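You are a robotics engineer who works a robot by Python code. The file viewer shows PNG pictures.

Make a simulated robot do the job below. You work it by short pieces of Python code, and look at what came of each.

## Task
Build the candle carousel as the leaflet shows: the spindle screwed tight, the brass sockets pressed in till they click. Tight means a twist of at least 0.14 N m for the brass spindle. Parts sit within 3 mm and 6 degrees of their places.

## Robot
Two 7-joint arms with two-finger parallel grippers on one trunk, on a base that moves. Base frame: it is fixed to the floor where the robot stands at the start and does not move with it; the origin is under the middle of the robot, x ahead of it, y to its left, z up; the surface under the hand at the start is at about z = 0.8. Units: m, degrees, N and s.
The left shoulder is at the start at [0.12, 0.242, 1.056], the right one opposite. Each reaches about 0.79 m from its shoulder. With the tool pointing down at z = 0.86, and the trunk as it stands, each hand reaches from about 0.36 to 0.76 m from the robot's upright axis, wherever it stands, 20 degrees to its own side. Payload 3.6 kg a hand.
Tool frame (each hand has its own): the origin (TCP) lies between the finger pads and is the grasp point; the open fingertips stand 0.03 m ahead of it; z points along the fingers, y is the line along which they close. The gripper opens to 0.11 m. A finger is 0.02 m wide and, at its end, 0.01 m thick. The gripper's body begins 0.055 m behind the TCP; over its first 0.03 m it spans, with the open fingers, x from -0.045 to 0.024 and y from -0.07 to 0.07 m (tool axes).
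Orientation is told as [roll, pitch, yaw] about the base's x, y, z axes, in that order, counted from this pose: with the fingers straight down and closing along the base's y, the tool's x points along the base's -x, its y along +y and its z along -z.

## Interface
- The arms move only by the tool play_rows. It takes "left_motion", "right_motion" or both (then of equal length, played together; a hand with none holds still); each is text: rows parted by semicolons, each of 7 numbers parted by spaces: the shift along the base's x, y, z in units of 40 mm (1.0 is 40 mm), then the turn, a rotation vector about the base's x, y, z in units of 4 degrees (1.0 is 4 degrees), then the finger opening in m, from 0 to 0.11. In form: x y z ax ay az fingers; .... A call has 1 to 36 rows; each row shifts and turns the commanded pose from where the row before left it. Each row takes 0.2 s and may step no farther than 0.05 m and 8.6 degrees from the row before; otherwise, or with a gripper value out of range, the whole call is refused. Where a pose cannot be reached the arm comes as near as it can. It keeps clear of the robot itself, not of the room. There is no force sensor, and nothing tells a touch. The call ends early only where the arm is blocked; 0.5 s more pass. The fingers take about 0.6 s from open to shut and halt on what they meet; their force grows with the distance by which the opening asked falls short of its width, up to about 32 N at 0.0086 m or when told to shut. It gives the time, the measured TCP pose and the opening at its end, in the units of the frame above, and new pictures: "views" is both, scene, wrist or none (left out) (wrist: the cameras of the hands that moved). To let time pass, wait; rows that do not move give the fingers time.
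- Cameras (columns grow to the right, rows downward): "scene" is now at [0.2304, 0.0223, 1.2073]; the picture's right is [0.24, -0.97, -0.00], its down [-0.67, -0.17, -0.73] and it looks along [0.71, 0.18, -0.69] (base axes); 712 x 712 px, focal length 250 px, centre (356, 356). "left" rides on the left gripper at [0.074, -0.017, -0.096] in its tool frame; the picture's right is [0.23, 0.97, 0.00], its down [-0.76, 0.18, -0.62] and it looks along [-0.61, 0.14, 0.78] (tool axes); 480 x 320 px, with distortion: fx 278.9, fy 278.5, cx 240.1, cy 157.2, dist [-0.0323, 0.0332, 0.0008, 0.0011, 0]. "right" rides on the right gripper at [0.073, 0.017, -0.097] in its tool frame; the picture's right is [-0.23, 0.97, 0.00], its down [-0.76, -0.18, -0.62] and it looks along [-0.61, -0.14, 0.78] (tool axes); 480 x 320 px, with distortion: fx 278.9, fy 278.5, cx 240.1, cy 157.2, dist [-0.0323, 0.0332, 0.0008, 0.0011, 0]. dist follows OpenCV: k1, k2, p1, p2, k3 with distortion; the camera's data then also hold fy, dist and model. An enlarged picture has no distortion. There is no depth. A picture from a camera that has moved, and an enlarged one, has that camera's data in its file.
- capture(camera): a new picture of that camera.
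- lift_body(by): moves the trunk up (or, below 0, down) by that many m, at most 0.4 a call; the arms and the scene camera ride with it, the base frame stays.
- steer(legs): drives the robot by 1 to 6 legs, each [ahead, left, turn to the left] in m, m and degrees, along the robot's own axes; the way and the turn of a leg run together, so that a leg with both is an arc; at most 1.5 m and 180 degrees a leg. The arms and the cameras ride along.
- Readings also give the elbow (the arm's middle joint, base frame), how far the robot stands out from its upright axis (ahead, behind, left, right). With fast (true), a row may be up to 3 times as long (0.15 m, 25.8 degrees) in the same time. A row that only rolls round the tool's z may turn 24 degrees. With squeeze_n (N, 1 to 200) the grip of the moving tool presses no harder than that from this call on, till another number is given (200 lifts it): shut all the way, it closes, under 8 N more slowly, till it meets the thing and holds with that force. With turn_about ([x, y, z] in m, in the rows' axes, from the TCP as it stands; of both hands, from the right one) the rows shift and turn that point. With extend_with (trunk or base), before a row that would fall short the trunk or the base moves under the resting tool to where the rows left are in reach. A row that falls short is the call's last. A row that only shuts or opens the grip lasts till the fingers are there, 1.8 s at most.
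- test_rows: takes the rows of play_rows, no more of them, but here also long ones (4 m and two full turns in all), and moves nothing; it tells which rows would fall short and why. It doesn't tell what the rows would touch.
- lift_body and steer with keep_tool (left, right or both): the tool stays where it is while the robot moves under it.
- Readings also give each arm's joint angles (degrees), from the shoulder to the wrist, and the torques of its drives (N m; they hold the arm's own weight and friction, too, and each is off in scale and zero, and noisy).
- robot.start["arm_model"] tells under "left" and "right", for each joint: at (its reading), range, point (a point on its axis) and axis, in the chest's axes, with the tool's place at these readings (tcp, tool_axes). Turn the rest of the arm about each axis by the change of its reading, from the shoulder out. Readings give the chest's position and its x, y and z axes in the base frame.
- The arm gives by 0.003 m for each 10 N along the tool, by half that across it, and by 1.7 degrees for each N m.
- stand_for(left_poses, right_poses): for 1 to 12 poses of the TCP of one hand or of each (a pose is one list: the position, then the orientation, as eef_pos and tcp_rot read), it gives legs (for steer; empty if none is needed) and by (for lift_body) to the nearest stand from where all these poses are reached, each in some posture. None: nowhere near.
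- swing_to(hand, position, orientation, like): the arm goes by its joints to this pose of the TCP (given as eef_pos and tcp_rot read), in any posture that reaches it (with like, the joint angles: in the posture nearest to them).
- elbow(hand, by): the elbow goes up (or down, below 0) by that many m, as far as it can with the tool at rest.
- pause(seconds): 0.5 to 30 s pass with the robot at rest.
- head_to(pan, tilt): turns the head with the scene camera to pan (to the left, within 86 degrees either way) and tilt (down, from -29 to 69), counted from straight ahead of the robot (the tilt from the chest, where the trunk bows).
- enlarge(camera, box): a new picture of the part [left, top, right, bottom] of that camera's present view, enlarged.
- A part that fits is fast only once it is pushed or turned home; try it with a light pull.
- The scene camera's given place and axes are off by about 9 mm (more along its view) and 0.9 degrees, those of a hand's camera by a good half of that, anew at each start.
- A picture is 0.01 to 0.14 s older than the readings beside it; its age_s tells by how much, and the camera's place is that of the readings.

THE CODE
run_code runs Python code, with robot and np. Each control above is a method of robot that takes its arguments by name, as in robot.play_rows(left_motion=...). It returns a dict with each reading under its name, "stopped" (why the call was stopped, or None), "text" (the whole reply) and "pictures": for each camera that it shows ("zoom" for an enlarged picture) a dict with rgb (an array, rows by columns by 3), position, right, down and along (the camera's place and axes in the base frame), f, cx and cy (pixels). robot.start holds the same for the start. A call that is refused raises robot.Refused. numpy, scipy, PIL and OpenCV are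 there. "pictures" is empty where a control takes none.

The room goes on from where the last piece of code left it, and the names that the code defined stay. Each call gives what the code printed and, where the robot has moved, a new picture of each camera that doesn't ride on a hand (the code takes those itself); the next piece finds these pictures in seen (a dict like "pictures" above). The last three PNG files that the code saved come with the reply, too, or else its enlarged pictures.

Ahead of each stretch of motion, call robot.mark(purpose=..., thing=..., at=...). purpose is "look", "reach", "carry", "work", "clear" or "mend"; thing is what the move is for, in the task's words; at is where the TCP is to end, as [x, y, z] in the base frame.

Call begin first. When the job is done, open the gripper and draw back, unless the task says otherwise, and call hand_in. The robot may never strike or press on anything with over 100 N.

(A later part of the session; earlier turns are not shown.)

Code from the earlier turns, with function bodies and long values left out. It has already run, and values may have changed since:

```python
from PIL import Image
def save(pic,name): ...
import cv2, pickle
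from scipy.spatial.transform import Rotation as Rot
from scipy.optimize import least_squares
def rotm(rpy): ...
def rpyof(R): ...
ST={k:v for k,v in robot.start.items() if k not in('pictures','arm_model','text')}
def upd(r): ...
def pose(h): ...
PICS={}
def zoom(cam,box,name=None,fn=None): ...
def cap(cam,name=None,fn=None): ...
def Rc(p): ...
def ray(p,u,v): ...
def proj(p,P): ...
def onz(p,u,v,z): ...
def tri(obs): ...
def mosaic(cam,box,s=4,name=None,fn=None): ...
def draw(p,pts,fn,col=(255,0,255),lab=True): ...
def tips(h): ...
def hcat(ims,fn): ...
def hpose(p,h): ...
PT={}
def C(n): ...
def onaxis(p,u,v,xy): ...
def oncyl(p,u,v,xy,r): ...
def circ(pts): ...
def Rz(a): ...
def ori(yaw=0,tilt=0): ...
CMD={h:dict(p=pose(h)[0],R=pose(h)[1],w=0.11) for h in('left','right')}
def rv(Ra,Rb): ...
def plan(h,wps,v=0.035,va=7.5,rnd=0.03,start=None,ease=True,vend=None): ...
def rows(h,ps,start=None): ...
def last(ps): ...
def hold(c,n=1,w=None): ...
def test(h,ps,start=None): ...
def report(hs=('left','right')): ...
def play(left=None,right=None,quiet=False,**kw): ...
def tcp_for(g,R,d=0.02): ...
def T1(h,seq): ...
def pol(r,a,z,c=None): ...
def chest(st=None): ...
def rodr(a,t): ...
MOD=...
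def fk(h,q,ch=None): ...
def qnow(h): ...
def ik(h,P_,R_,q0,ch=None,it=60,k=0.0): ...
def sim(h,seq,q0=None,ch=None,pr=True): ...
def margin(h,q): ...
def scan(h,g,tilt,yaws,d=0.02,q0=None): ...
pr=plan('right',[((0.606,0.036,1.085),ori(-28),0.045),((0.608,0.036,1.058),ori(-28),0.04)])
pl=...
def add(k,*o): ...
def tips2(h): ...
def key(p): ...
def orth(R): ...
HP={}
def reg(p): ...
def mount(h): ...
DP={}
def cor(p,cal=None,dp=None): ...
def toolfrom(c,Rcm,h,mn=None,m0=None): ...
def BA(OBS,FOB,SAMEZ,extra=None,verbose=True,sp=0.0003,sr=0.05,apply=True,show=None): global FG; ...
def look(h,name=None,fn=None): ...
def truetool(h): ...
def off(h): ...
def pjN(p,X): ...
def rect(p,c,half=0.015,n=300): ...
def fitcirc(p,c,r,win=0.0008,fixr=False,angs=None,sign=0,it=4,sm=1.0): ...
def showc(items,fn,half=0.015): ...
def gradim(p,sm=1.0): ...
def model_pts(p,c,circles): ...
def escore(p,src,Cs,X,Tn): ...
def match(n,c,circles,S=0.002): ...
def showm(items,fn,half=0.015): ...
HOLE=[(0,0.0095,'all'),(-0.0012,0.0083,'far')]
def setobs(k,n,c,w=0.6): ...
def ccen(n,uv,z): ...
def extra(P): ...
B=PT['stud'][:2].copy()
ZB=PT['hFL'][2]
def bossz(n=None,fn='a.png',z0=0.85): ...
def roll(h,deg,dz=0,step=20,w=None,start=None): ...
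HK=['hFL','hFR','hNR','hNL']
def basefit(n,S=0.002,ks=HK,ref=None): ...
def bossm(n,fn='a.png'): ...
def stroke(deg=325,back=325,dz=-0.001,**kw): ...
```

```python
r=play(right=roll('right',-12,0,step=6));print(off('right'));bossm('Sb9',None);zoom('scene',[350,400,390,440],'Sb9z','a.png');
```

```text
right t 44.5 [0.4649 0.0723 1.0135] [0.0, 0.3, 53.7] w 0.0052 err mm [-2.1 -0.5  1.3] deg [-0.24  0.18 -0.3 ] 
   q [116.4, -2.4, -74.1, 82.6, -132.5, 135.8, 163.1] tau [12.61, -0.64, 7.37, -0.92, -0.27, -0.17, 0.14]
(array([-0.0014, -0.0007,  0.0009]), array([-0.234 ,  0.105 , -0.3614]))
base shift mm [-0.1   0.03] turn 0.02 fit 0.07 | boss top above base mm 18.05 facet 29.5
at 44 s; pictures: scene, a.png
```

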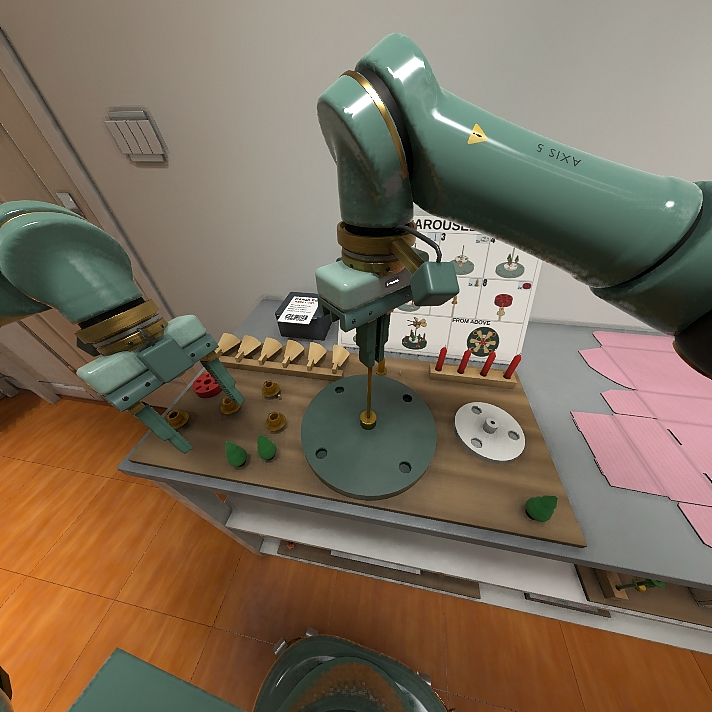

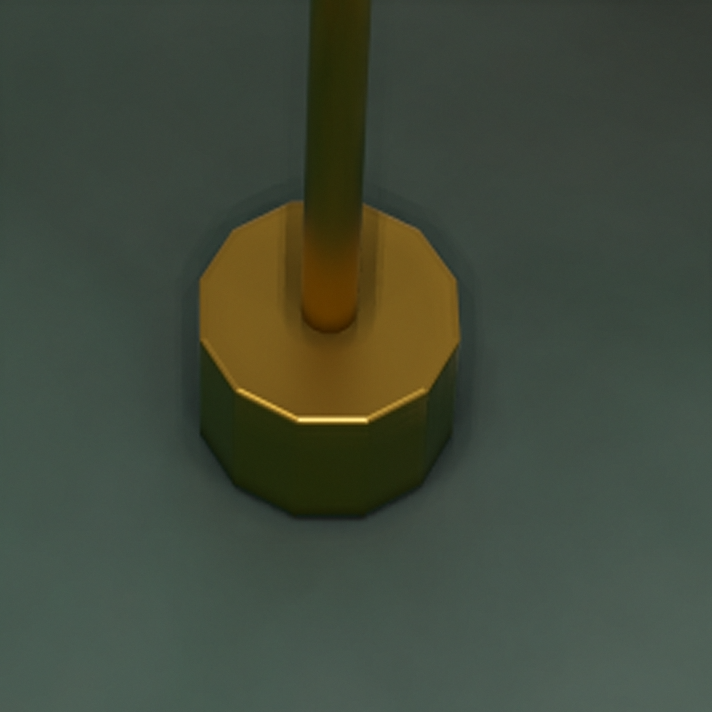

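```python
stroke(deg=50,back=180,dz=-0.0002);bossm('Sb10',None);zoom('scene',[350,400,390,440],'Sb10z','a.png');
```

```text
right t 48.9 [0.4655 0.0732 1.0126] [0.0, 0.2, -176.3] w 0.0052 err mm [-1.5  0.4  0.6] deg [ 0.01 -0.2  -0.3 ] 
   q [125.3, -0.6, -85.0, 82.9, -112.3, 119.4, 41.1] tau [13.16, 1.98, 6.37, -1.76, 0.19, 0.44, 0.12]
(array([0.0003, 0.0003, 0.0018]), array([ 0.0471, -0.0785, -0.203 ])) [0.4673 0.0731 1.0138]
base shift mm [-0.1   0.05] turn 0.0 fit 0.06 | boss top above base mm 17.95 facet 9.5
at 49 s; pictures: scene, a.png
```

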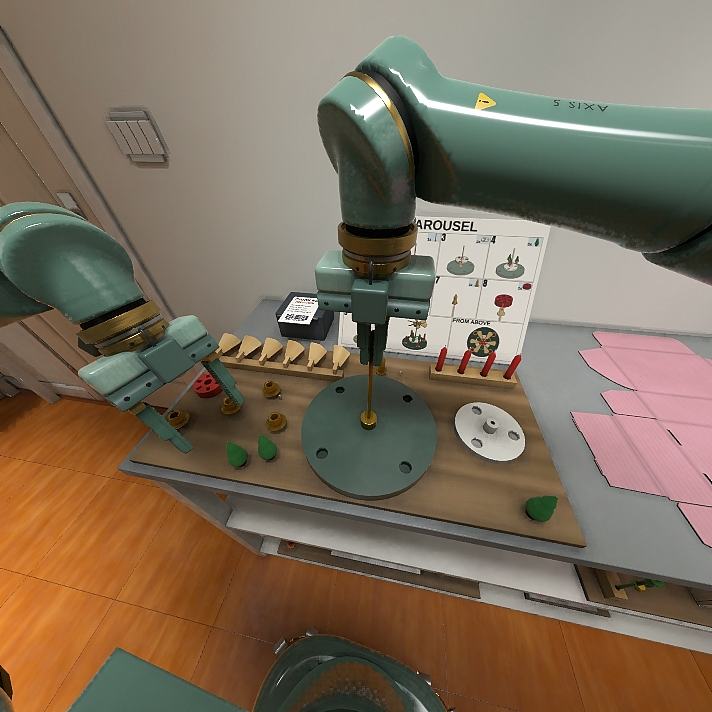

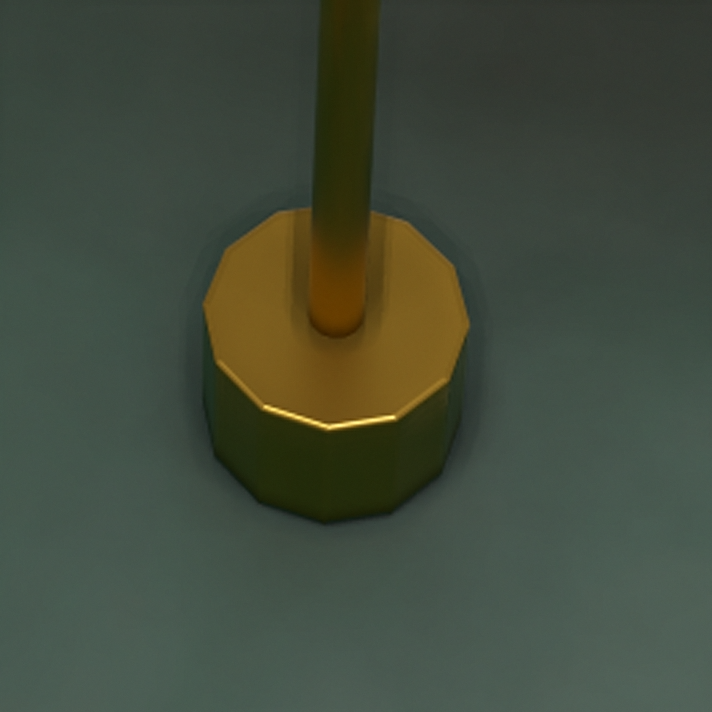

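```python
r=play(right=roll('right',-50,-0.0001,step=13));print(off('right'));bossm('Sb11',None);zoom('scene',[350,400,390,440],'Sb11z','a.png');
```

```text
right t 50.4 [0.4657 0.0736 1.0124] [0.0, -0.1, 133.9] w 0.0052 err mm [-1.3  0.8  0.5] deg [ 0.07  0.07 -0.1 ] 
   q [122.6, -1.0, -81.8, 82.7, -117.8, 123.7, 89.2] tau [12.86, 1.52, 6.43, -0.98, 0.22, 0.33, 0.13]
(array([-0.0004,  0.0004,  0.0006]), array([-0.0361, -0.0389, -0.093 ]))
base shift mm [-0.17  0.02] turn 0.01 fit 0.08 | boss top above base mm 17.75 facet 19.5
at 50 s; pictures: scene, a.png
```

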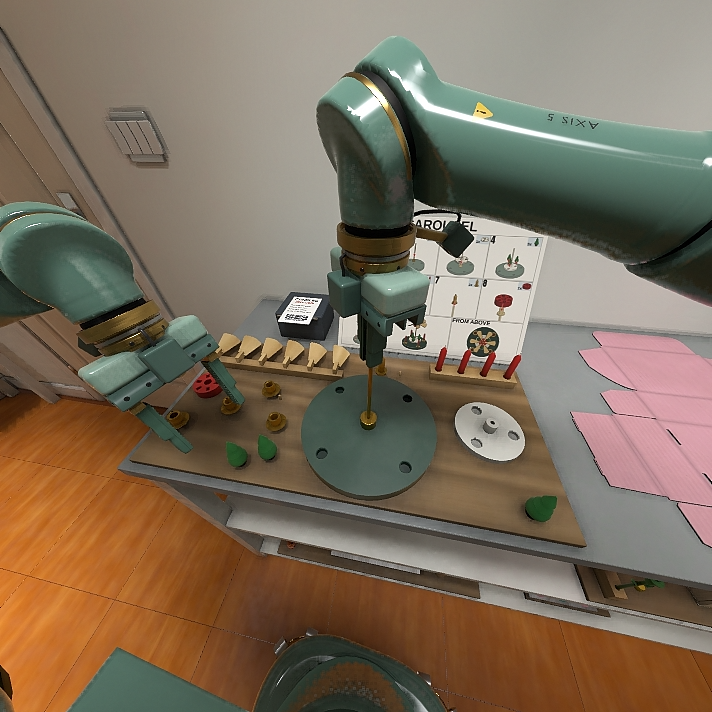

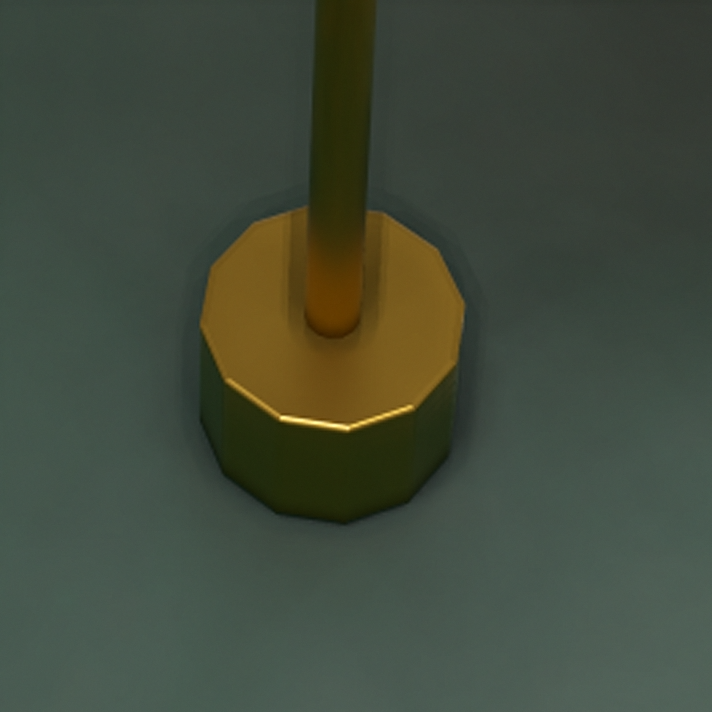

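```python
r=play(right=roll('right',-70,-0.0001,step=14));print(off('right'));bossm('Sb12',None);zoom('scene',[350,400,390,440],'Sb12z','a.png');
```

```text
right t 52.0 [0.466  0.0732 1.0123] [-0.1, -0.1, 64.0] w 0.0053 err mm [-1.   0.4  0.5] deg [ 0.05 -0.13 -0.  ] 
   q [117.1, -2.2, -74.9, 82.7, -130.6, 134.0, 153.9] tau [13.0, 1.13, 7.18, -0.63, 0.18, 0.33, 0.18]
(array([-0.0012, -0.0001,  0.0011]), array([ 0.0771, -0.0079, -0.0209]))
base shift mm [-0.24  0.01] turn -0.0 fit 0.07 | boss top above base mm 17.65 facet 19.0
at 52 s; pictures: scene, a.png
```

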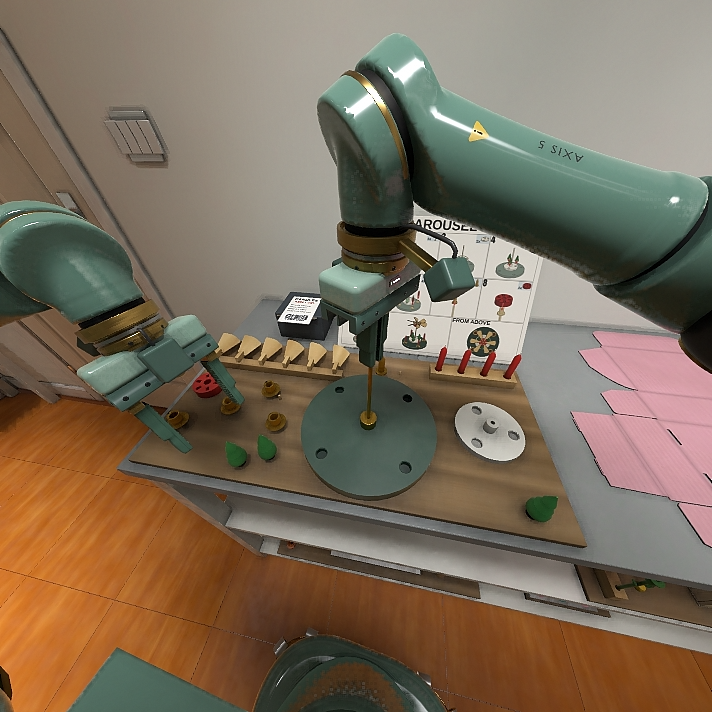

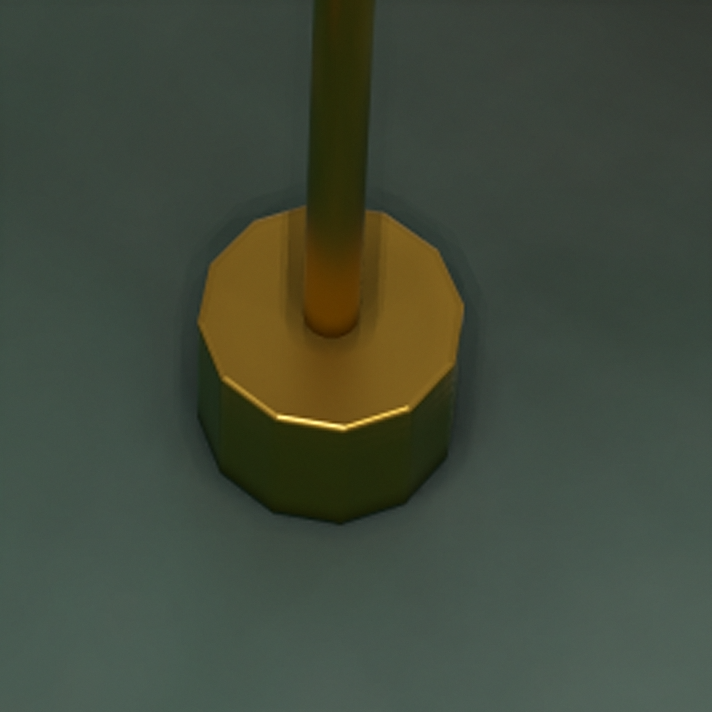

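```python
def hand_prims(h,w):
    sy=0.017 if h=='right' else -0.017
    bx=[('body',[-0.024,-0.07,-0.112],[0.024,0.07,-0.055]),('box',[-0.045,-0.022,-0.105],[-0.024,0.022,-0.055])]
    for s in(1,-1):
        for nm,x,t,z0,z1 in(('tip',0.01,0.01,0.005,0.03),('fing',0.012,0.017,-0.055,0.005)):
            ys=sorted([s*w/2,s*(w/2+t)]);bx.append((nm,[-x,ys[0],z0],[x,ys[1],z1]))
    cp=[('wrist',[0,0,-0.135],[0,0,-0.23],0.05),('cam',[0.084,sy*1.15,-0.109],[0.084,sy*1.15,-0.1091],0.03),('arm',[0.04,0,-0.135],[0.08,sy,-0.115],0.01)]
    return bx,cp
def overlay(p,h,fn):
    T,R=truetool(h);bx,cp=hand_prims(h,ST[h+'_width']);im=p['rgb'].copy()
    P2=lambda x:tuple(int(round(a)) for a in proj(p,T+R@np.array(x)))
    for nm,a,b in bx:
        V=[[ (a,b)[i][0],(a,b)[j][1],(a,b)[k][2]] for i in(0,1) for j in(0,1) for k in(0,1)]
        for i in range(8):
            for d in(1,2,4):
                if not i&d: cv2.line(im,P2(V[i]),P2(V[i|d]),(255,0,255),1)
    for nm,a,b,r in cp:
        for x in(a,b):
            d=(T+R@np.array(x)-p['position'])@p['along'];cv2.circle(im,P2(x),int(r*p['f']/d),(255,255,0),1)
    Image.fromarray(im).save(fn)
p=cor(zoom('scene',[300,130,540,370]));overlay(p,'right','a.png')
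p=cor(zoom('scene',[40,250,260,470]));overlay(p,'left','b.png')
for tl in(42,):
  for y0,y1 in((-235,-275),(-215,-255)):
    seq=[(np.array([*B,1.01])+0.06*ori(-290)[:,0],ori(-290,5))]
    for y,z,o in((y0,0.90,0.02),(y0,0.843,0),(y1,0.843,0)):
        R=ori(y,tl);seq.append((tcp_for(np.array([*B,z])+o*ori(y)[:,0],R),R))
    R=ori(-265,tl);seq+=[(tcp_for((0.5126,-0.129,0.88),R),R),(tcp_for((0.5126,-0.129,0.835),R),R),(tcp_for((0.5126,-0.129,1.07),R),R),(tcp_for((*B,1.07),R),R),(tcp_for((*B,0.875),R),R)]
    sim('right',seq);print(T1('right',seq))
```

```text
[0.4456 0.017  1.01  ] [ 0. -5. 70.] q [ 110.    9.  -67.  101. -136.  137.  152.] err 0.0 elbow [ 0.43 -0.27  1.09]
   [0.4853 0.0461 0.9149] [  0. -42. 125.] q [  84.   12.  -58.   87. -115.  111.   90.] err 0.0 elbow [ 0.41 -0.28  0.95]
   [0.4738 0.0624 0.8579] [  0. -42. 125.] q [  77.   11.  -60.   87. -118.  105.   90.] err 0.0 elbow [ 0.4  -0.28  0.92]
   [0.4649 0.0601 0.8579] [ -0. -42.  85.] q [  68.   18.  -57.  113. -142.   91.  145.] err 0.0 elbow [ 0.37 -0.31  0.88]
   [ 0.5138 -0.1423  0.8949] [  0. -42.  95.] q [  71.   46.  -46.  107. -110.   98.  107.] err 0.0 elbow [ 0.32 -0.45  0.94]
   [ 0.5138 -0.1423  0.8499] [  0. -42.  95.] q [  66.   46.  -47.  105. -111.   94.  104.] err 0.0 elbow [ 0.31 -0.45  0.92]
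   [ 0.5138 -0.1423  1.0849] [  0. -42.  95.] q [  98.   40.  -45.   98. -105.  118.  110.] err 0.0 elbow [ 0.37 -0.43  1.04]
   [0.4673 0.0601 1.0849] [  0. -42.  95.] q [ 101.   12.  -50.   99. -117.  106.  139.] err 0.0 elbow [ 0.43 -0.29  1.04]
   [0.4673 0.0601 0.8899] [  0. -42.  95.] q [  76.   18.  -59.  108. -127.   90.  136.] err 0.0 elbow [ 0.39 -0.32  0.92]
every row is in reach
   [0.4456 0.017  1.01  ] [ 0. -5. 70.] q [ 110.    9.  -67.  101. -136.  137.  152.] err 0.0 elbow [ 0.43 -0.27  1.09]
   [0.4935 0.0543 0.9149] [  0. -42. 145.] q [  93.    6.  -68.   69. -109.  121.   61.] err 0.0 elbow [ 0.43 -0.25  1.  ]
   [0.4771 0.0657 0.8579] [  0. -42. 145.] q [  87.    5.  -70.   72. -111.  115.   63.] err 0.0 elbow [ 0.42 -0.24  0.96]
   [0.4696 0.0605 0.8579] [ -0. -42. 105.] q [  71.   15.  -57.  101. -127.   96.  118.] err 0.0 elbow [ 0.38 -0.3   0.89]
   [ 0.5138 -0.1423  0.8949] [  0. -42.  95.] q [  68.   44.  -42.  107. -114.  102.  105.] err 0.0 elbow [ 0.32 -0.44  0.93]
   [ 0.5138 -0.1423  0.8499] [  0. -42.  95.] q [  63.   44.  -43.  105. -115.   98.  103.] err 0.0 elbow [ 0.31 -0.44  0.91]
   [ 0.5138 -0.1423  1.0849] [  0. -42.  95.] q [  96.   39.  -41.   98. -109.  121.  109.] err 0.0 elbow [ 0.38 -0.42  1.03]
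   [0.4673 0.0601 1.0849] [  0. -42.  95.] q [  99.   10.  -47.   99. -121.  110.  137.] err 0.0 elbow [ 0.43 -0.28  1.03]
   [0.4673 0.0601 0.8899] [  0. -42.  95.] q [  74.   17.  -56.  108. -131.   94.  134.] err 0.0 elbow [ 0.39 -0.31  0.9 ]
every row is in reach
at 52 s; pictures: scene, a.png, b.png
```

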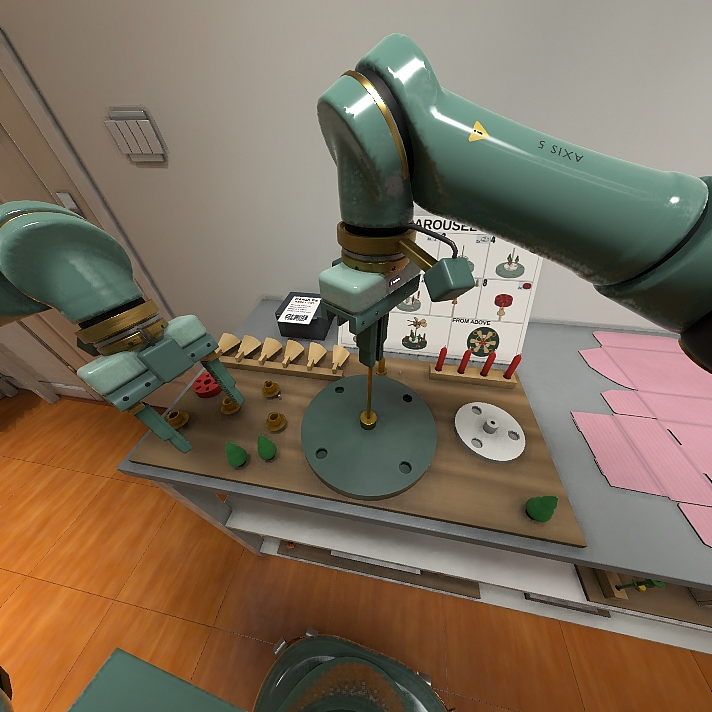

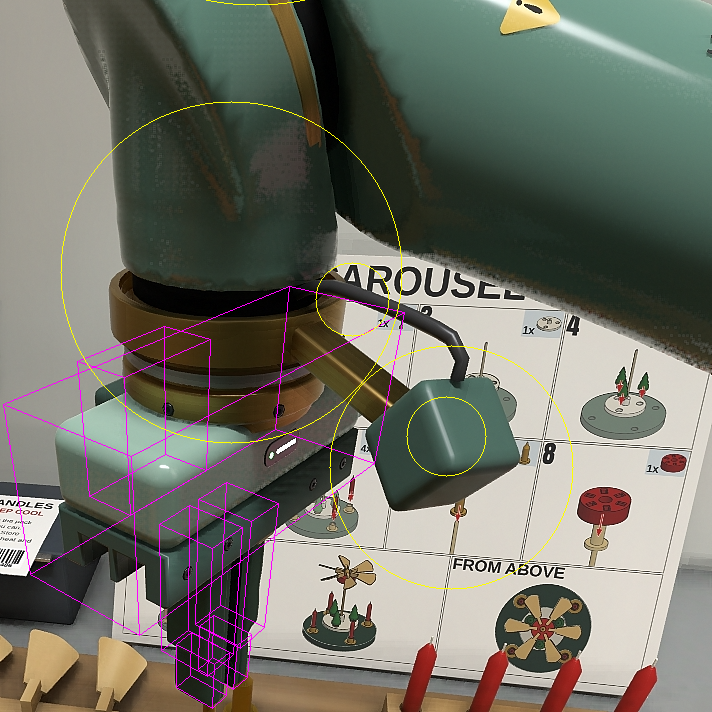

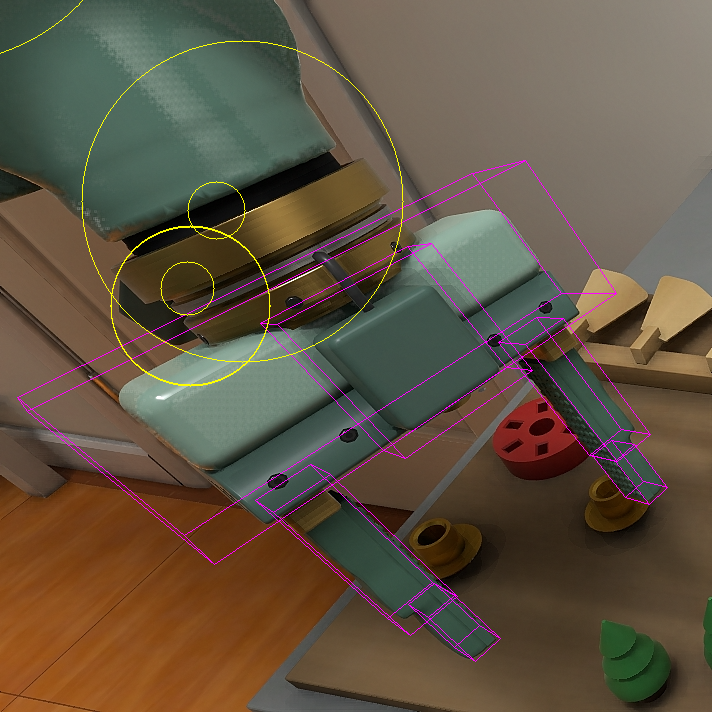

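```python
print(robot.test_rows(right_motion='0 0 0 0 0 1 0.02'));print(ST['right_elbow'],ST['left_elbow'])
def family(h,P_,R_,q0):
    q,e,a=ik(h,P_,R_,q0,it=80,k=0.2);out=[]
    if e>0.002 or a>1: return out
    for sgn in(1,-1):
        qq=q.copy();prev=None
        for i in range(80):
            p,R,pts,axs=fk(h,qq);J=np.vstack([np.cross(axs,p-pts).T,axs.T]);n=np.linalg.svd(J)[2][-1]
            n=n*(sgn*np.sign(n[2]) if prev is None else np.sign(n@prev));prev=n
            q2=qq+0.12*n
            if margin(h,q2).min()<1: break
            qq,e,a=ik(h,P_,R_,q2,it=5);out.append((sgn*(i+1),qq.copy(),fk(h,qq)[2]))
    return sorted(out,key=lambda x:x[0])
for nm,g,y in(('boss',(*B,0.843),-235),('boss',(*B,0.843),-265),('tt',(0.5126,-0.129,0.835),-265),('tt',(0.5126,-0.129,0.835),-250),('top',(*B,1.07),-265)):
    R=ori(y,40);F=family('right',tcp_for(g,R),R,np.radians([90,20,-60,100,-120,100,120]));print(nm,y)
    for i,q,pts in F[::4]: print('    ',np.round(np.degrees(q)),'elbow',pts[3].round(2),'wr',pts[5].round(2))
```

```text
{'stopped': None, 'text': 'every row is in reach', 'every row is in reach': '', 'pictures': {}}
[0.4243, -0.2031, 1.1205] [0.193, 0.5447, 1.0512]
boss -235
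     [ 137.   -5. -146.   88.    3.   54.   52.] elbow [ 0.4  -0.2   1.19] wr [ 0.54 -0.04  1.  ]
     [ 131.    3. -136.   88.  -16.   53.   66.] elbow [ 0.41 -0.24  1.17] wr [ 0.54 -0.04  1.  ]
     [ 124.    8. -125.   88.  -35.   55.   79.] elbow [ 0.42 -0.26  1.14] wr [ 0.54 -0.04  1.  ]
     [ 116.   13. -112.   88.  -55.   61.   89.] elbow [ 0.43 -0.29  1.1 ] wr [ 0.54 -0.04  1.  ]
     [106.  16. -99.  88. -73.  70.  95.] elbow [ 0.43 -0.3   1.05] wr [ 0.54 -0.04  1.  ]
     [ 95.  16. -85.  88. -90.  82.  97.] elbow [ 0.42 -0.3   1.  ] wr [ 0.54 -0.04  1.  ]
     [  85.   14.  -71.   88. -107.   95.   95.] elbow [ 0.41 -0.29  0.95] wr [ 0.54 -0.04  1.  ]
     [  74.    8.  -55.   88. -128.  113.   88.] elbow [ 0.39 -0.26  0.9 ] wr [ 0.54 -0.04  1.  ]
     [  68.    3.  -45.   88. -145.  127.   79.] elbow [ 0.38 -0.24  0.88] wr [ 0.54 -0.04  1.  ]
     [  63.   -3.  -37.   88. -163.  141.   68.] elbow [ 0.36 -0.21  0.86] wr [ 0.54 -0.04  1.  ]
boss -265
     [ 144.   -1. -145.  107.   37.   21.   61.] elbow [ 0.38 -0.22  1.23] wr [ 0.48 -0.06  1.  ]
     [ 141.    3. -141.  107.   17.   17.   79.] elbow [ 0.39 -0.24  1.21] wr [ 0.48 -0.06  1.  ]
     [ 138.    7. -137.  107.   -2.   16.   97.] elbow [ 0.4  -0.26  1.2 ] wr [ 0.48 -0.06  1.  ]
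     [ 135.   10. -134.  107.  -23.   17.  114.] elbow [ 0.4  -0.27  1.19] wr [ 0.48 -0.06  1.  ]
     [ 131.   13. -129.  107.  -44.   20.  131.] elbow [ 0.41 -0.29  1.17] wr [ 0.48 -0.06  1.  ]
     [ 125.   17. -121.  107.  -64.   27.  144.] elbow [ 0.42 -0.31  1.14] wr [ 0.48 -0.06  1.  ]
     [ 116.   21. -110.  107.  -83.   38.  150.] elbow [ 0.42 -0.33  1.09] wr [ 0.48 -0.06  1.  ]
     [104.  24. -97. 107. -98.  52. 150.] elbow [ 0.42 -0.34  1.04] wr [ 0.48 -0.06  1.  ]
     [  91.   24.  -82.  107. -111.   66.  146.] elbow [ 0.41 -0.34  0.98] wr [ 0.48 -0.06  1.  ]
     [  80.   21.  -69.  107. -123.   81.  139.] elbow [ 0.39 -0.33  0.93] wr [ 0.48 -0.06  1.  ]
     [  67.   14.  -53.  107. -140.  100.  128.] elbow [ 0.37 -0.3   0.87] wr [ 0.48 -0.06  1.  ]
     [  59.    7.  -43.  107. -154.  114.  117.] elbow [ 0.35 -0.26  0.84] wr [ 0.48 -0.06  1.  ]
tt -265
     [ 137.   39. -144.  106.  -29.   40.   84.] elbow [ 0.35 -0.42  1.16] wr [ 0.52 -0.26  1.  ]
     [ 129.   45. -132.  106.  -48.   45.   96.] elbow [ 0.35 -0.45  1.13] wr [ 0.52 -0.26  1.  ]
     [ 119.   50. -117.  106.  -64.   53.  104.] elbow [ 0.34 -0.46  1.09] wr [ 0.52 -0.26  1.  ]
     [ 106.   53. -100.  106.  -78.   62.  108.] elbow [ 0.33 -0.47  1.05] wr [ 0.52 -0.26  1.  ]
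     [ 92.  53. -82. 106. -89.  72. 109.] elbow [ 0.33 -0.47  1.01] wr [ 0.52 -0.26  1.  ]
     [  78.   50.  -64.  106. -101.   83.  108.] elbow [ 0.32 -0.47  0.96] wr [ 0.52 -0.26  1.  ]
     [  64.   43.  -44.  106. -117.   99.  104.] elbow [ 0.31 -0.44  0.91] wr [ 0.52 -0.26  1.  ]
     [  57.   36.  -31.  106. -131.  113.   97.] elbow [ 0.31 -0.41  0.87] wr [ 0.52 -0.26  1.  ]
     [  52.   28.  -21.  106. -146.  128.   87.] elbow [ 0.31 -0.38  0.84] wr [ 0.52 -0.26  1.  ]
     [  50.   20.  -14.  106. -163.  143.   75.] elbow [ 0.31 -0.34  0.82] wr [ 0.52 -0.26  1.  ]
tt -250
     [ 135.   33. -145.   97.  -28.   56.   64.] elbow [ 0.37 -0.4   1.16] wr [ 0.56 -0.26  1.  ]
     [ 127.   40. -131.   97.  -46.   60.   75.] elbow [ 0.36 -0.43  1.13] wr [ 0.56 -0.26  1.  ]
     [ 116.   45. -115.   97.  -62.   67.   82.] elbow [ 0.36 -0.44  1.08] wr [ 0.56 -0.26  1.  ]
     [104.  48. -97.  97. -76.  76.  86.] elbow [ 0.35 -0.45  1.04] wr [ 0.56 -0.26  1.  ]
     [ 91.  47. -80.  97. -89.  86.  88.] elbow [ 0.35 -0.45  1.  ] wr [ 0.56 -0.26  1.  ]
     [  79.   44.  -62.   97. -102.   97.   87.] elbow [ 0.34 -0.44  0.96] wr [ 0.56 -0.26  1.  ]
     [  67.   38.  -44.   97. -120.  114.   81.] elbow [ 0.33 -0.42  0.91] wr [ 0.56 -0.26  1.  ]
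     [  61.   31.  -32.   97. -136.  128.   74.] elbow [ 0.33 -0.39  0.88] wr [ 0.56 -0.26  1.  ]
     [  57.   24.  -23.   97. -153.  143.   63.] elbow [ 0.33 -0.36  0.85] wr [ 0.56 -0.26  1.  ]
top -265
     [ 167.    8. -136.   98.   -0.   52.   97.] elbow [ 0.29 -0.26  1.32] wr [ 0.48 -0.06  1.23]
     [ 160.   14. -125.   98.  -18.   51.  112.] elbow [ 0.32 -0.29  1.29] wr [ 0.48 -0.06  1.23]
     [ 152.   18. -114.   98.  -37.   54.  125.] elbow [ 0.34 -0.32  1.26] wr [ 0.48 -0.06  1.23]
     [ 142.   21. -101.   98.  -56.   60.  135.] elbow [ 0.37 -0.33  1.22] wr [ 0.48 -0.06  1.23]
     [131.  22. -88.  98. -73.  70. 141.] elbow [ 0.39 -0.33  1.18] wr [ 0.48 -0.06  1.23]
     [119.  20. -73.  98. -89.  83. 143.] elbow [ 0.41 -0.33  1.13] wr [ 0.48 -0.06  1.23]
     [ 109.   16.  -60.   98. -105.   97.  142.] elbow [ 0.43 -0.3   1.08] wr [ 0.48 -0.06  1.23]
     [  98.    8.  -46.   98. -125.  115.  135.] elbow [ 0.43 -0.27  1.03] wr [ 0.48 -0.06  1.23]
     [  93.    2.  -37.   98. -142.  130.  126.] elbow [ 0.43 -0.23  1.  ] wr [ 0.48 -0.06  1.23]
     [  89.   -4.  -30.   98. -159.  145.  114.] elbow [ 0.42 -0.2   0.98] wr [ 0.48 -0.06  1.23]
at 52 s; pictures: scene
```

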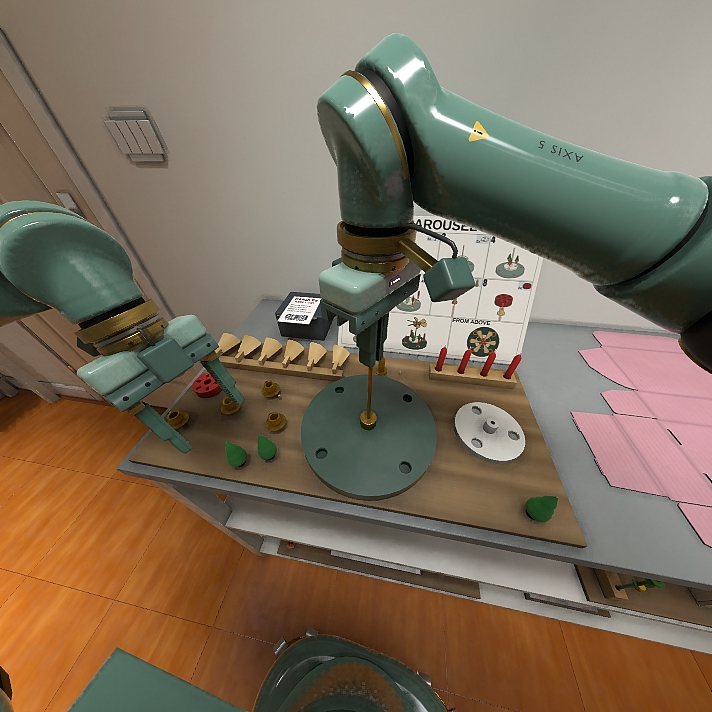

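```python
Z0=0.811
def cyl(c,r,z0,z1,r1=None,ds=0.004):
    r1=r if r1 is None else r1;o=[]
    for z in np.linspace(z0,z1,max(2,int((z1-z0)/ds)+1)):
        rr=r+(r1-r)*(z-z0)/(z1-z0);a=np.linspace(0,2*np.pi,max(6,int(6.3*rr/ds)),endpoint=False);o.append(np.c_[c[0]+rr*np.cos(a),c[1]+rr*np.sin(a),z+0*a])
    for rr in np.arange(0,r1,ds):
        a=np.linspace(0,2*np.pi,max(1,int(6.3*rr/ds)),endpoint=False);o.append(np.c_[c[0]+rr*np.cos(a),c[1]+rr*np.sin(a),z1+0*a])
    return np.vstack(o)
def slab(a,b,c,ds=0.006):
    a,b,c=map(np.array,(a,b,c));u=np.linspace(0,1,int(np.linalg.norm(b-a)/ds)+2);v=np.linspace(0,1,int(np.linalg.norm(c-a)/ds)+2)
    return (a+u[:,None,None]*(b-a)+v[None,:,None]*(c-a)).reshape(-1,3)
def tree(c,z): return np.vstack([cyl(c,0.008,z,z+0.012),cyl(c,0.0155,z+0.012,z+0.03),cyl(c,0.0145,z+0.03,z+0.066,0.002)])
def sock(c,z): return np.vstack([cyl(c,0.017,z+0.008,z+0.012),cyl(c,0.0095,z+0.012,z+0.03)])
def candle(c,z): return np.vstack([cyl(c,0.0065,z,z+0.072),cyl(c,0.003,z+0.072,z+0.085)])
W={'board':slab((0.313,0.435,Z0),(0.373,-0.232,Z0),(0.64,0.465,Z0),0.01),'table':slab((0.31,0.46,0.80),(0.41,-0.7,0.80),(0.85,0.5,0.80),0.02),
'base':cyl(B,0.115,Z0,ZB),'rod':cyl(B,0.003,ZB+0.018,ZB+0.2,ds=0.003),'boss':cyl(B,0.0138,ZB,ZB+0.018),
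'tt':np.vstack([cyl(PT['tH'],0.0555,Z0,0.823),cyl(PT['tH'],0.010,0.823,0.842)]),'cap':cyl(PT['captip'],0.012,Z0,0.862,0.004),
'leaflet':slab((0.68,0.2,0.80),(0.715,-0.225,0.80),(0.80,0.21,1.07),0.012),'hub':cyl((0.479,0.408),0.028,Z0,0.832),
'vanes':slab((0.53,0.43,0.86),(0.555,0.14,0.86),(0.63,0.44,0.86)),'box':slab((0.68,0.36,0.87),(0.69,0.24,0.87),(0.8,0.37,0.87),0.01)}
for k in('tr1','tr2','tr3'): W[k]=tree(PT[k],Z0)
for k in('sk1','sk2','sk3','sk4'): W[k]=sock(PT[k],Z0)
PT['c2']=(PT['c1']+PT['c3'])/2
for k in('c1','c2','c3','c4'): W[k]=candle(PT[k],0.814)
def hand_prims(h,w):
    sy=0.019 if h=='right' else -0.019
    bx=[('body',[-0.024,-max(0.058,w/2+0.017),-0.105],[0.024,max(0.058,w/2+0.017),-0.055]),('box',[-0.045,-0.022,-0.105],[-0.024,0.022,-0.058])]
    for s in(1,-1):
        for nm,x,t,z0,z1 in(('tip',0.01,0.0105,0.005,0.03),('fing',0.011,0.016,-0.055,0.005)):
            ys=sorted([s*w/2,s*(w/2+t)]);bx.append((nm,[-x,ys[0],z0],[x,ys[1],z1]))
    cp=[('wrist',[0,0,-0.125],[0,0,-0.22],0.042),('cam',[0.082,sy,-0.107],[0.082,sy,-0.1071],0.024),('camarm',[0.03,0,-0.125],[0.08,sy,-0.115],0.01)]
    return bx,cp
def segd(X,a,b):
    a=np.array(a);d=np.array(b)-a;t=np.clip((X-a)@d/(d@d),0,1);return np.linalg.norm(X-a-t[:,None]*d,axis=1)
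def clear(h,ps,skip=(),thr=0.012,start=None,held=None,sub=3,o=0):
    c=start or CMD[h];prev=(c['p'],c['R'],c['w']);best={}
    for i,cur in enumerate(ps):
        r=rv(prev[1],cur[1])
        for f in np.arange(1,sub+1)/sub:
            T=prev[0]+f*(cur[0]-prev[0])+o;R=Rot.from_rotvec(r*f).as_matrix()@prev[1];w=prev[2]+f*(cur[2]-prev[2])
            if held: w=max(w,held[0])
            bx,cp=hand_prims(h,w)
            if held: cp=cp+[('held',)+tuple(x) for x in held[1]]
            for k,X in W.items():
                if k in skip: continue
                Y=(X-T)@R;Y=Y[np.linalg.norm(Y,axis=1)<0.3]
                if not len(Y): continue
                for nm,a,b in bx:
                    q=np.maximum(np.array(a)-Y,Y-np.array(b));d=(np.linalg.norm(np.maximum(q,0),axis=1)+np.minimum(q.max(1),0)).min()
                    if d<best.get((k,nm),(thr,))[0]: best[(k,nm)]=(d,i)
                for nm,a,b,rr in cp:
                    d=segd(Y,a,b).min()-rr
                    if d<best.get((k,nm),(thr,))[0]: best[(k,nm)]=(d,i)
        prev=cur
    print('clearance',h,len(ps),'rows:',{f'{k}-{n}':(round(d*1000,1),i) for (k,n),(d,i) in best.items()})
def armclear(h,q=None):
    pts=fk(h,qnow(h) if q is None else q)[2];o={}
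    for k,X in W.items():
        d=min(segd(X,pts[3],pts[5]).min()-0.06,segd(X,pts[1],pts[3]).min()-0.07)
        if d<0.06: o[k]=round(d*1000)
    print('arm',h,'elbow',pts[3].round(3),o)
def out(yaw): return ori(yaw)[:,0]
TL=40;Y0=124
R1=ori(-285,8);R2=ori(Y0-10,TL-4);R3=ori(Y0,TL)
c=CMD['right'];a=[(c['p'],c['R'],0.03)]
ps=a+plan('right',[(np.r_[B,1.005]+0.062*out(-290),R1,0.045),(tcp_for(np.r_[B,0.92]+0.035*out(Y0),R2),R2,0.045),(tcp_for(np.r_[B,0.878]+0.004*out(Y0),R3),R3,0.045)],start=last(a),v=0.03)
clear('right',ps);print(test('right',ps));q,_=sim('right',[(p[0],p[1]) for p in ps[3::4]+ps[-1:]]);armclear('right',q)
```

```text
clearance right 13 rows: {'rod-tip': (np.float64(1.3), 0), 'rod-fing': (np.float64(1.3), 0)}
every row is in reach
   [0.4493 0.0193 1.0003] [  1. -10.  77.] q [ 106.   11.  -65.  103. -136.  133.  146.] err 0.0 elbow [ 0.43 -0.27  1.06]
   [0.4749 0.0273 0.9597] [  2. -26. 100.] q [  92.   15.  -58.  101. -128.  117.  123.] err 0.0 elbow [ 0.42 -0.3   0.99]
   [0.4784 0.0545 0.9016] [  0. -39. 122.] q [  83.   12.  -59.   90. -119.  108.   96.] err 0.0 elbow [ 0.41 -0.28  0.94]
   [0.4755 0.0594 0.8933] [  0. -40. 124.] q [  82.   11.  -60.   89. -118.  108.   94.] err 0.0 elbow [ 0.41 -0.28  0.94]
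arm right elbow [ 0.409 -0.279  0.94 ] {'tr3': 47}
at 52 s; pictures: scene
```

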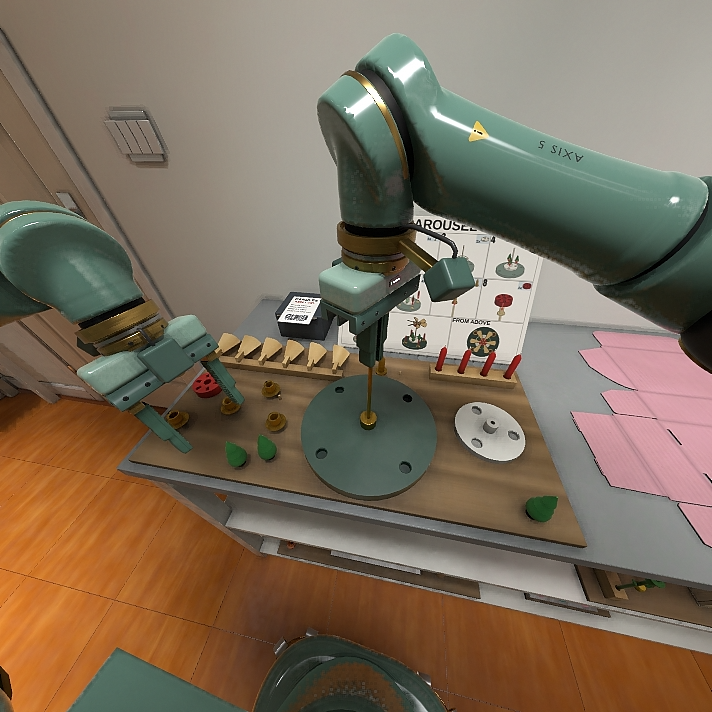

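```python
def ik2(h,P_,R_,q,k=0,mg=20,kp=0,qn=None,ch=None,it=4):
    m=MOD[h];lo,hi=m['lim'].T;q=q.copy()
    for j in range(it):
        p,R,pts,axs=fk(h,q,ch);e=np.r_[P_-p,0.3*rv(R,R_)];J=np.vstack([np.cross(axs,p-pts).T,0.3*axs.T]);Wt=np.ones(7)
        for _ in range(3):
            Jw=J*Wt;Ji=Jw.T@np.linalg.inv(Jw@Jw.T+1e-6*np.eye(6));dq=Wt*(Ji@e)
            if j==0:
                g_=k*(np.maximum(0,lo+np.radians(mg)-q)-np.maximum(0,q-(hi-np.radians(mg))))+(kp*(qn-q) if kp else 0);dq+=Wt*((np.eye(7)-Ji@Jw)@g_)
            bad=((q+dq<lo+0.03)|(q+dq>hi-0.03))&(Wt>0)
            if not bad.any(): break
            Wt[bad]=0
        q=np.clip(q+dq,lo,hi)
    return q
q0=np.radians(robot.start['left_joint angles']);mid=MOD['left']['lim'].mean(1)
for kw in(dict(),dict(k=0.1),dict(kp=0.01,qn=mid),dict(kp=0.03,qn=mid)):
    q=q0.copy()
    for p_,R_,w in pl: q=ik2('left',p_,R_,q,**kw)
    q2=np.radians(robot.start['right_joint angles'])
    for p_,R_,w in pr: q2=ik2('right',p_,R_,q2,**kw)
    q3=np.radians([133.6,-0.8,-94.4,82.5,-97.1,108.1,-160.9])
    for a in np.linspace(28,-297,30): q3=ik2('right',np.r_[B,1.016],ori(a),q3,**kw)
    q4=qnow('right')
    for p_,R_,w in ps: q4=ik2('right',p_,R_,q4,**kw)
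    print(kw.keys(),np.degrees(q).round(),np.degrees(q2).round(),np.degrees(q3).round(),'\n   new',np.degrees(q4).round(),fk('right',q4)[2][3])
print('actual [82.7,80.2,-50,134.2,-99.3,110.1,95.2] [132.4,-13,-107,32.6,-100.7,124.2,-150.8] [116.5,-2.7,-73.3,82.3,-133.8,137.2,153.2]')
```

```text
dict_keys([]) [  51.   57.   -5.  134. -138.  157.   75.] [ 133.  -14. -107.   32. -101.  125. -152.] [ 118.   -2.  -76.   82. -128.  132.  155.] 
   new [  85.   13.  -64.   89. -112.  103.   96.] [ 0.4135 -0.2859  0.9535]
dict_keys(['k']) [  60.   72.  -22.  134. -110.  125.   92.] [ 133.  -14. -107.   32. -101.  125. -152.] [ 119.   -2.  -76.   82. -128.  132.  156.] 
   new [  85.   13.  -64.   89. -113.  103.   96.] [ 0.4134 -0.2858  0.9532]
dict_keys(['kp', 'qn']) [  81.   80.  -47.  134. -100.  112.   95.] [ 133.  -14. -109.   32.  -99.  124. -152.] [ 130.   -1.  -91.   82. -103.  113.  163.] 
   new [  87.   14.  -67.   89. -108.   99.   97.] [ 0.4165 -0.2913  0.9654]
dict_keys(['kp', 'qn']) [ 94.  81. -61. 134. -97. 108.  96.] [ 134.  -14. -111.   32.  -95.  123. -151.] [ 145.   -3. -109.   82.  -76.   94.  163.] 
   new [  92.   15.  -74.   89. -100.   93.   98.] [ 0.4209 -0.2987  0.9866]
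actual [82.7,80.2,-50,134.2,-99.3,110.1,95.2] [132.4,-13,-107,32.6,-100.7,124.2,-150.8] [116.5,-2.7,-73.3,82.3,-133.8,137.2,153.2]
at 52 s; pictures: none, as the robot has not moved
```

```python
def sim2(h,ps,q=None):
    q=qnow(h) if q is None else q;mn=999
    for p_,R_,w in ps: q=ik2(h,p_,R_,q,k=0.15);mn=min(mn,margin(h,q).min())
    print('pred q',np.degrees(q).round(),'min margin',round(mn),end=' ');armclear(h,q);return q
robot.mark(purpose='reach',thing='boss of the brass spindle',at=ps[-1][0].tolist())
r=play(right=ps);armclear('right');print(off('right'))
a=mosaic('right',[100,0,400,200],3,'R5');T,R=truetool('right')
draw(cor(a),{'g':T+R@[0,0,0.02],'boss':[*B,ZB+0.018],'r':[*B,0.878],**{k:PT[k] for k in HK}},'a.png');
```

```text
right t 55.2 [0.474  0.0594 0.8938] [-0.1, -39.9, 123.9] w 0.0445 err mm [-1.5 -0.   0.5] deg [-0.04 -0.12 -0.16] 
   q [84.1, 12.7, -63.1, 89.8, -113.5, 103.7, 96.2] tau [14.44, -1.45, 7.28, 2.76, 0.34, 0.01, 0.16]
arm right elbow [ 0.414 -0.286  0.952] {'tr3': 59}
(array([-0.0012,  0.0018,  0.    ]), array([ 0.0161, -0.0893, -0.1639]))
at 55 s; pictures: scene, a.png
```

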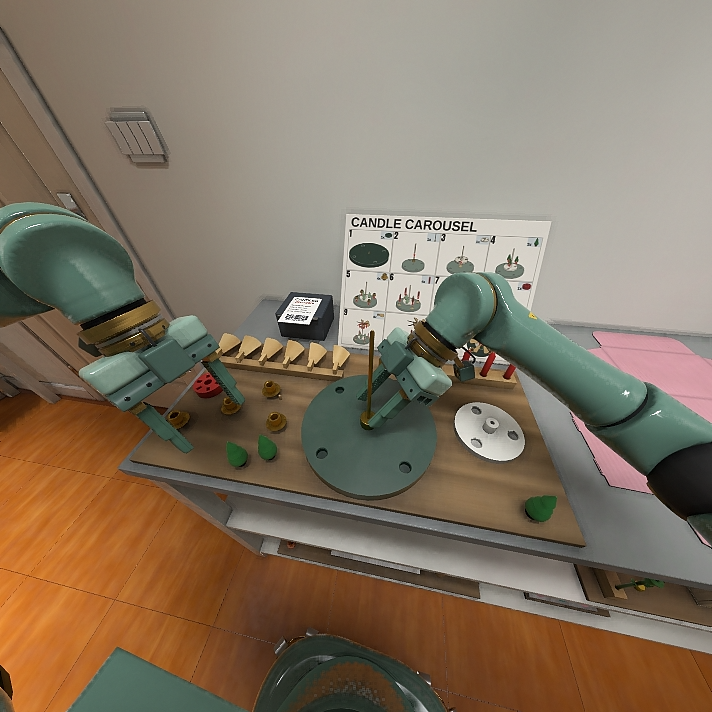

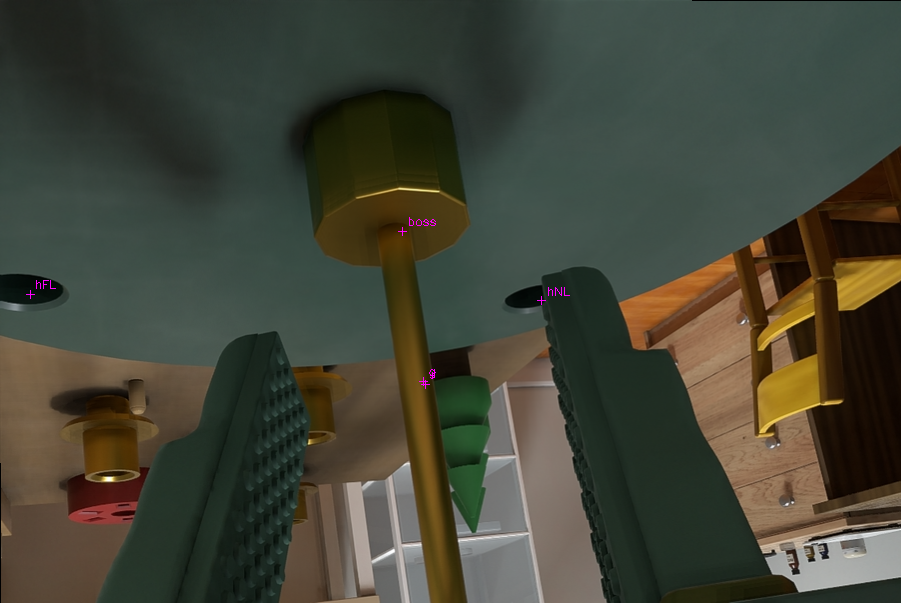

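```python
for k,(c,Rcm,T,R) in HP.items():
    if k[0]=='right': print(k,np.round(rpyof(R)),np.round(R.T@(c-T)*1000,1),np.round(Rot.from_matrix(R.T@Rcm).as_rotvec(degrees=True),2))
p=cor(zoom('scene',[345,365,435,455],'Sg5'));draw(p,{**tips('right'),'B':[*B,ZB+0.018]},'a.png');
```

```text
('right', 0.0) [0. 0. 0.] [ 72.8  16.9 -97.1] [-27.36 -34.4   98.7 ]
('right', 8.1) [  0.  -0. -28.] [ 72.3  16.8 -97.6] [-27.42 -34.63  98.71]
('right', 9.7) [ -0.  -0. -28.] [ 72.9  18.5 -97.5] [-27.27 -34.41  98.77]
('right', 10.2) [ -0.   0. -28.] [ 73.7  18.3 -97.4] [-27.47 -34.38  98.75]
('right', 12.9) [-0.  0. 26.] [ 71.9  16.  -97.4] [-27.61 -34.48  98.86]
('right', 14.4) [-0.  0. 26.] [ 71.1  17.1 -96.4] [-27.58 -34.61  98.86]
('right', 16.4) [  0.   0. -94.] [ 72.4  18.  -96.8] [-27.39 -34.63  98.76]
('right', 18.9) [-0.  0. 66.] [ 71.6  15.3 -98.4] [-27.3  -34.46  98.82]
('right', 22.8) [ 0. -0. 28.] [ 73.4  16.7 -96.4] [-27.31 -34.55  98.85]
('right', 27.1) [-0.  0. 63.] [ 72.7  18.3 -98.6] [-27.38 -34.56  98.97]
('right', 34.9) [ 0.  0. 63.] [ 71.2  15.5 -97.8] [-27.34 -34.53  98.77]
('right', 42.1) [ -0.   0. 148.] [ 74.1  14.7 -98.2] [-27.4  -34.39  98.79]
('right', 43.8) [ 0.  0. 66.] [ 71.9  16.2 -97.5] [-27.29 -34.49  98.77]
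('right', 44.5) [ 0.  0. 54.] [ 72.   16.2 -96.7] [-27.39 -34.61  98.82]
('right', 48.9) [   0.    0. -176.] [ 74.2  16.9 -98.3] [-27.5  -34.61  98.66]
('right', 50.4) [  0.  -0. 134.] [ 72.9  16.3 -97.6] [-27.26 -34.4   98.8 ]
('right', 52.0) [-0. -0. 64.] [ 72.8  16.4 -98.1] [-27.46 -34.39  98.86]
('right', 55.2) [ -0. -40. 124.] [ 71.6  15.3 -96. ] [-27.46 -34.55  98.77]
at 55 s; pictures: a.png
```

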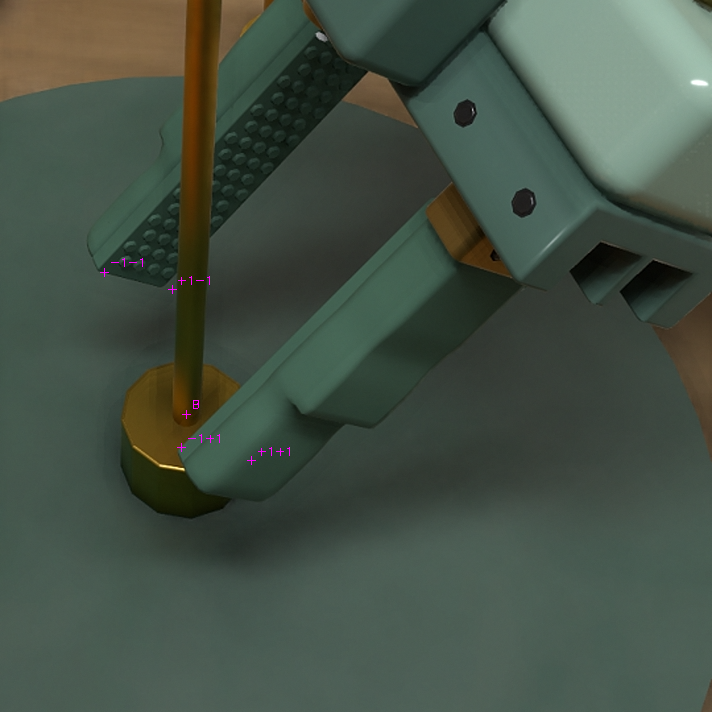

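```python
def locate(h,obs=(),pr=True):
    "obs: (picname,u,v,X). translation of the hand camera from both readings plus seen points"
    k=(h,ST['t'])
    if k not in HP: look(h)
    c,Rcm,T,R=HP[k];t0_,Rm=mount(h);Tc=c+Rcm@t0_;prior=np.r_[Rcm.T@(T-Tc)/2,Rcm.T@rv(Rcm@Rm,R)/2]
    def res(d):
        r=list((d[:3]-prior[:3])/0.0005)+list((d[3:]-prior[3:])/np.radians(0.06))
        for n,u,v,X in obs:
            q=cor(PICS[n],dp={k:d});r+=list((proj(q,X)-(u,v))/q['f']*np.linalg.norm(np.array(X)-q['position'])/0.00015)
        return np.array(r)
    s=least_squares(res,prior,x_scale=0.001);DP[k]=s.x
    o=off(h)
    if pr: print('locate',h,'off mm',np.round(o[0]*1000,2),'deg',np.round(o[1],2),'res',np.round(s.fun[6:]*0.15,2))
    return o[0]
c,q=match('R5',[*B,ZB+0.018],[(0,0.0135,'all')],0.003);c2,q2=match('R5',PT['hFL'],HOLE,0.003);print(c,q,c2,q2)
o=locate('right',[('R5',*proj(C('R5'),c),np.r_[B,ZB+0.0177]),('R5',*proj(C('R5'),c2),PT['hFL'])])
tgt=tcp_for(np.r_[B,ZB+0.0165]-0.001*out(Y0),R3)-o
ps=plan('right',[(tgt,R3,0.036)],v=0.012);clear('right',ps,o=o);sim2('right',ps)
```

```text
[0.4679 0.0734 0.8495] 2.78 [0.5269 0.1436 0.8315] 2.3
locate right off mm [-2.59  0.89  0.36] deg [ 0.02 -0.09 -0.09] res [-0.05 -0.11  0.12  0.11]
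clearance right 5 rows: {'boss-tip': (np.float64(4.2), 4), 'base-tip': (np.float64(2.4), 4), 'rod-box': (np.float64(11.7), 4), 'boss-fing': (np.float64(10.5), 4)}
pred q [  81.   12.  -65.   88. -115.  101.   94.] min margin 35 arm right elbow [ 0.408 -0.284  0.936] {'tr3': 41}
at 55 s; pictures: none, as the robot has not moved
```

```python
q=sim2('right',ps);s=last(ps)
def about(c,deg,n,ctr=None,dz=0):
    ctr=np.r_[B,0] if ctr is None else ctr
    return [(ctr+Rz(deg*f)@(c['p']-ctr)+[0,0,dz*f],Rz(deg*f)@c['R'],c['w']) for f in np.arange(1,n+1)/n]
t_=about(s,-30,6);q=sim2('right',t_,q);clear('right',t_,start=s,o=o);s=last(t_)
R=ori(95,40);t_=plan('right',[(tcp_for((0.48,0.0,0.89),R),R,0.04),(tcp_for((0.5126,-0.129,0.87),R),R,0.04),(tcp_for((0.5126,-0.129,0.838),R),R,0.04)],start=s)
for i in range(0,len(t_),3): q=sim2('right',t_[i:i+3],q)
```

```text
pred q [  81.   12.  -65.   88. -115.  101.   94.] min margin 35 arm right elbow [ 0.408 -0.284  0.936] {'tr3': 41}
pred q [  72.   18.  -59.  108. -133.   92.  135.] min margin 31 arm right elbow [ 0.382 -0.313  0.898] {'board': 49, 'table': 29, 'tr3': 18}
clearance right 6 rows: {'base-tip': (np.float64(2.4), 5), 'rod-box': (np.float64(11.7), 0), 'boss-tip': (np.float64(3.4), 5), 'boss-fing': (np.float64(10.4), 2)}
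pred q [  75.   28.  -53.  112. -124.   97.  128.] min margin 32 arm right elbow [ 0.375 -0.368  0.922] {'table': 52}
pred q [  72.   41.  -48.  109. -115.   98.  113.] min margin 32 arm right elbow [ 0.338 -0.431  0.932] {}
pred q [  67.   45.  -48.  106. -113.   95.  105.] min margin 37 arm right elbow [ 0.315 -0.449  0.924] {}
at 55 s; pictures: none, as the robot has not moved
```

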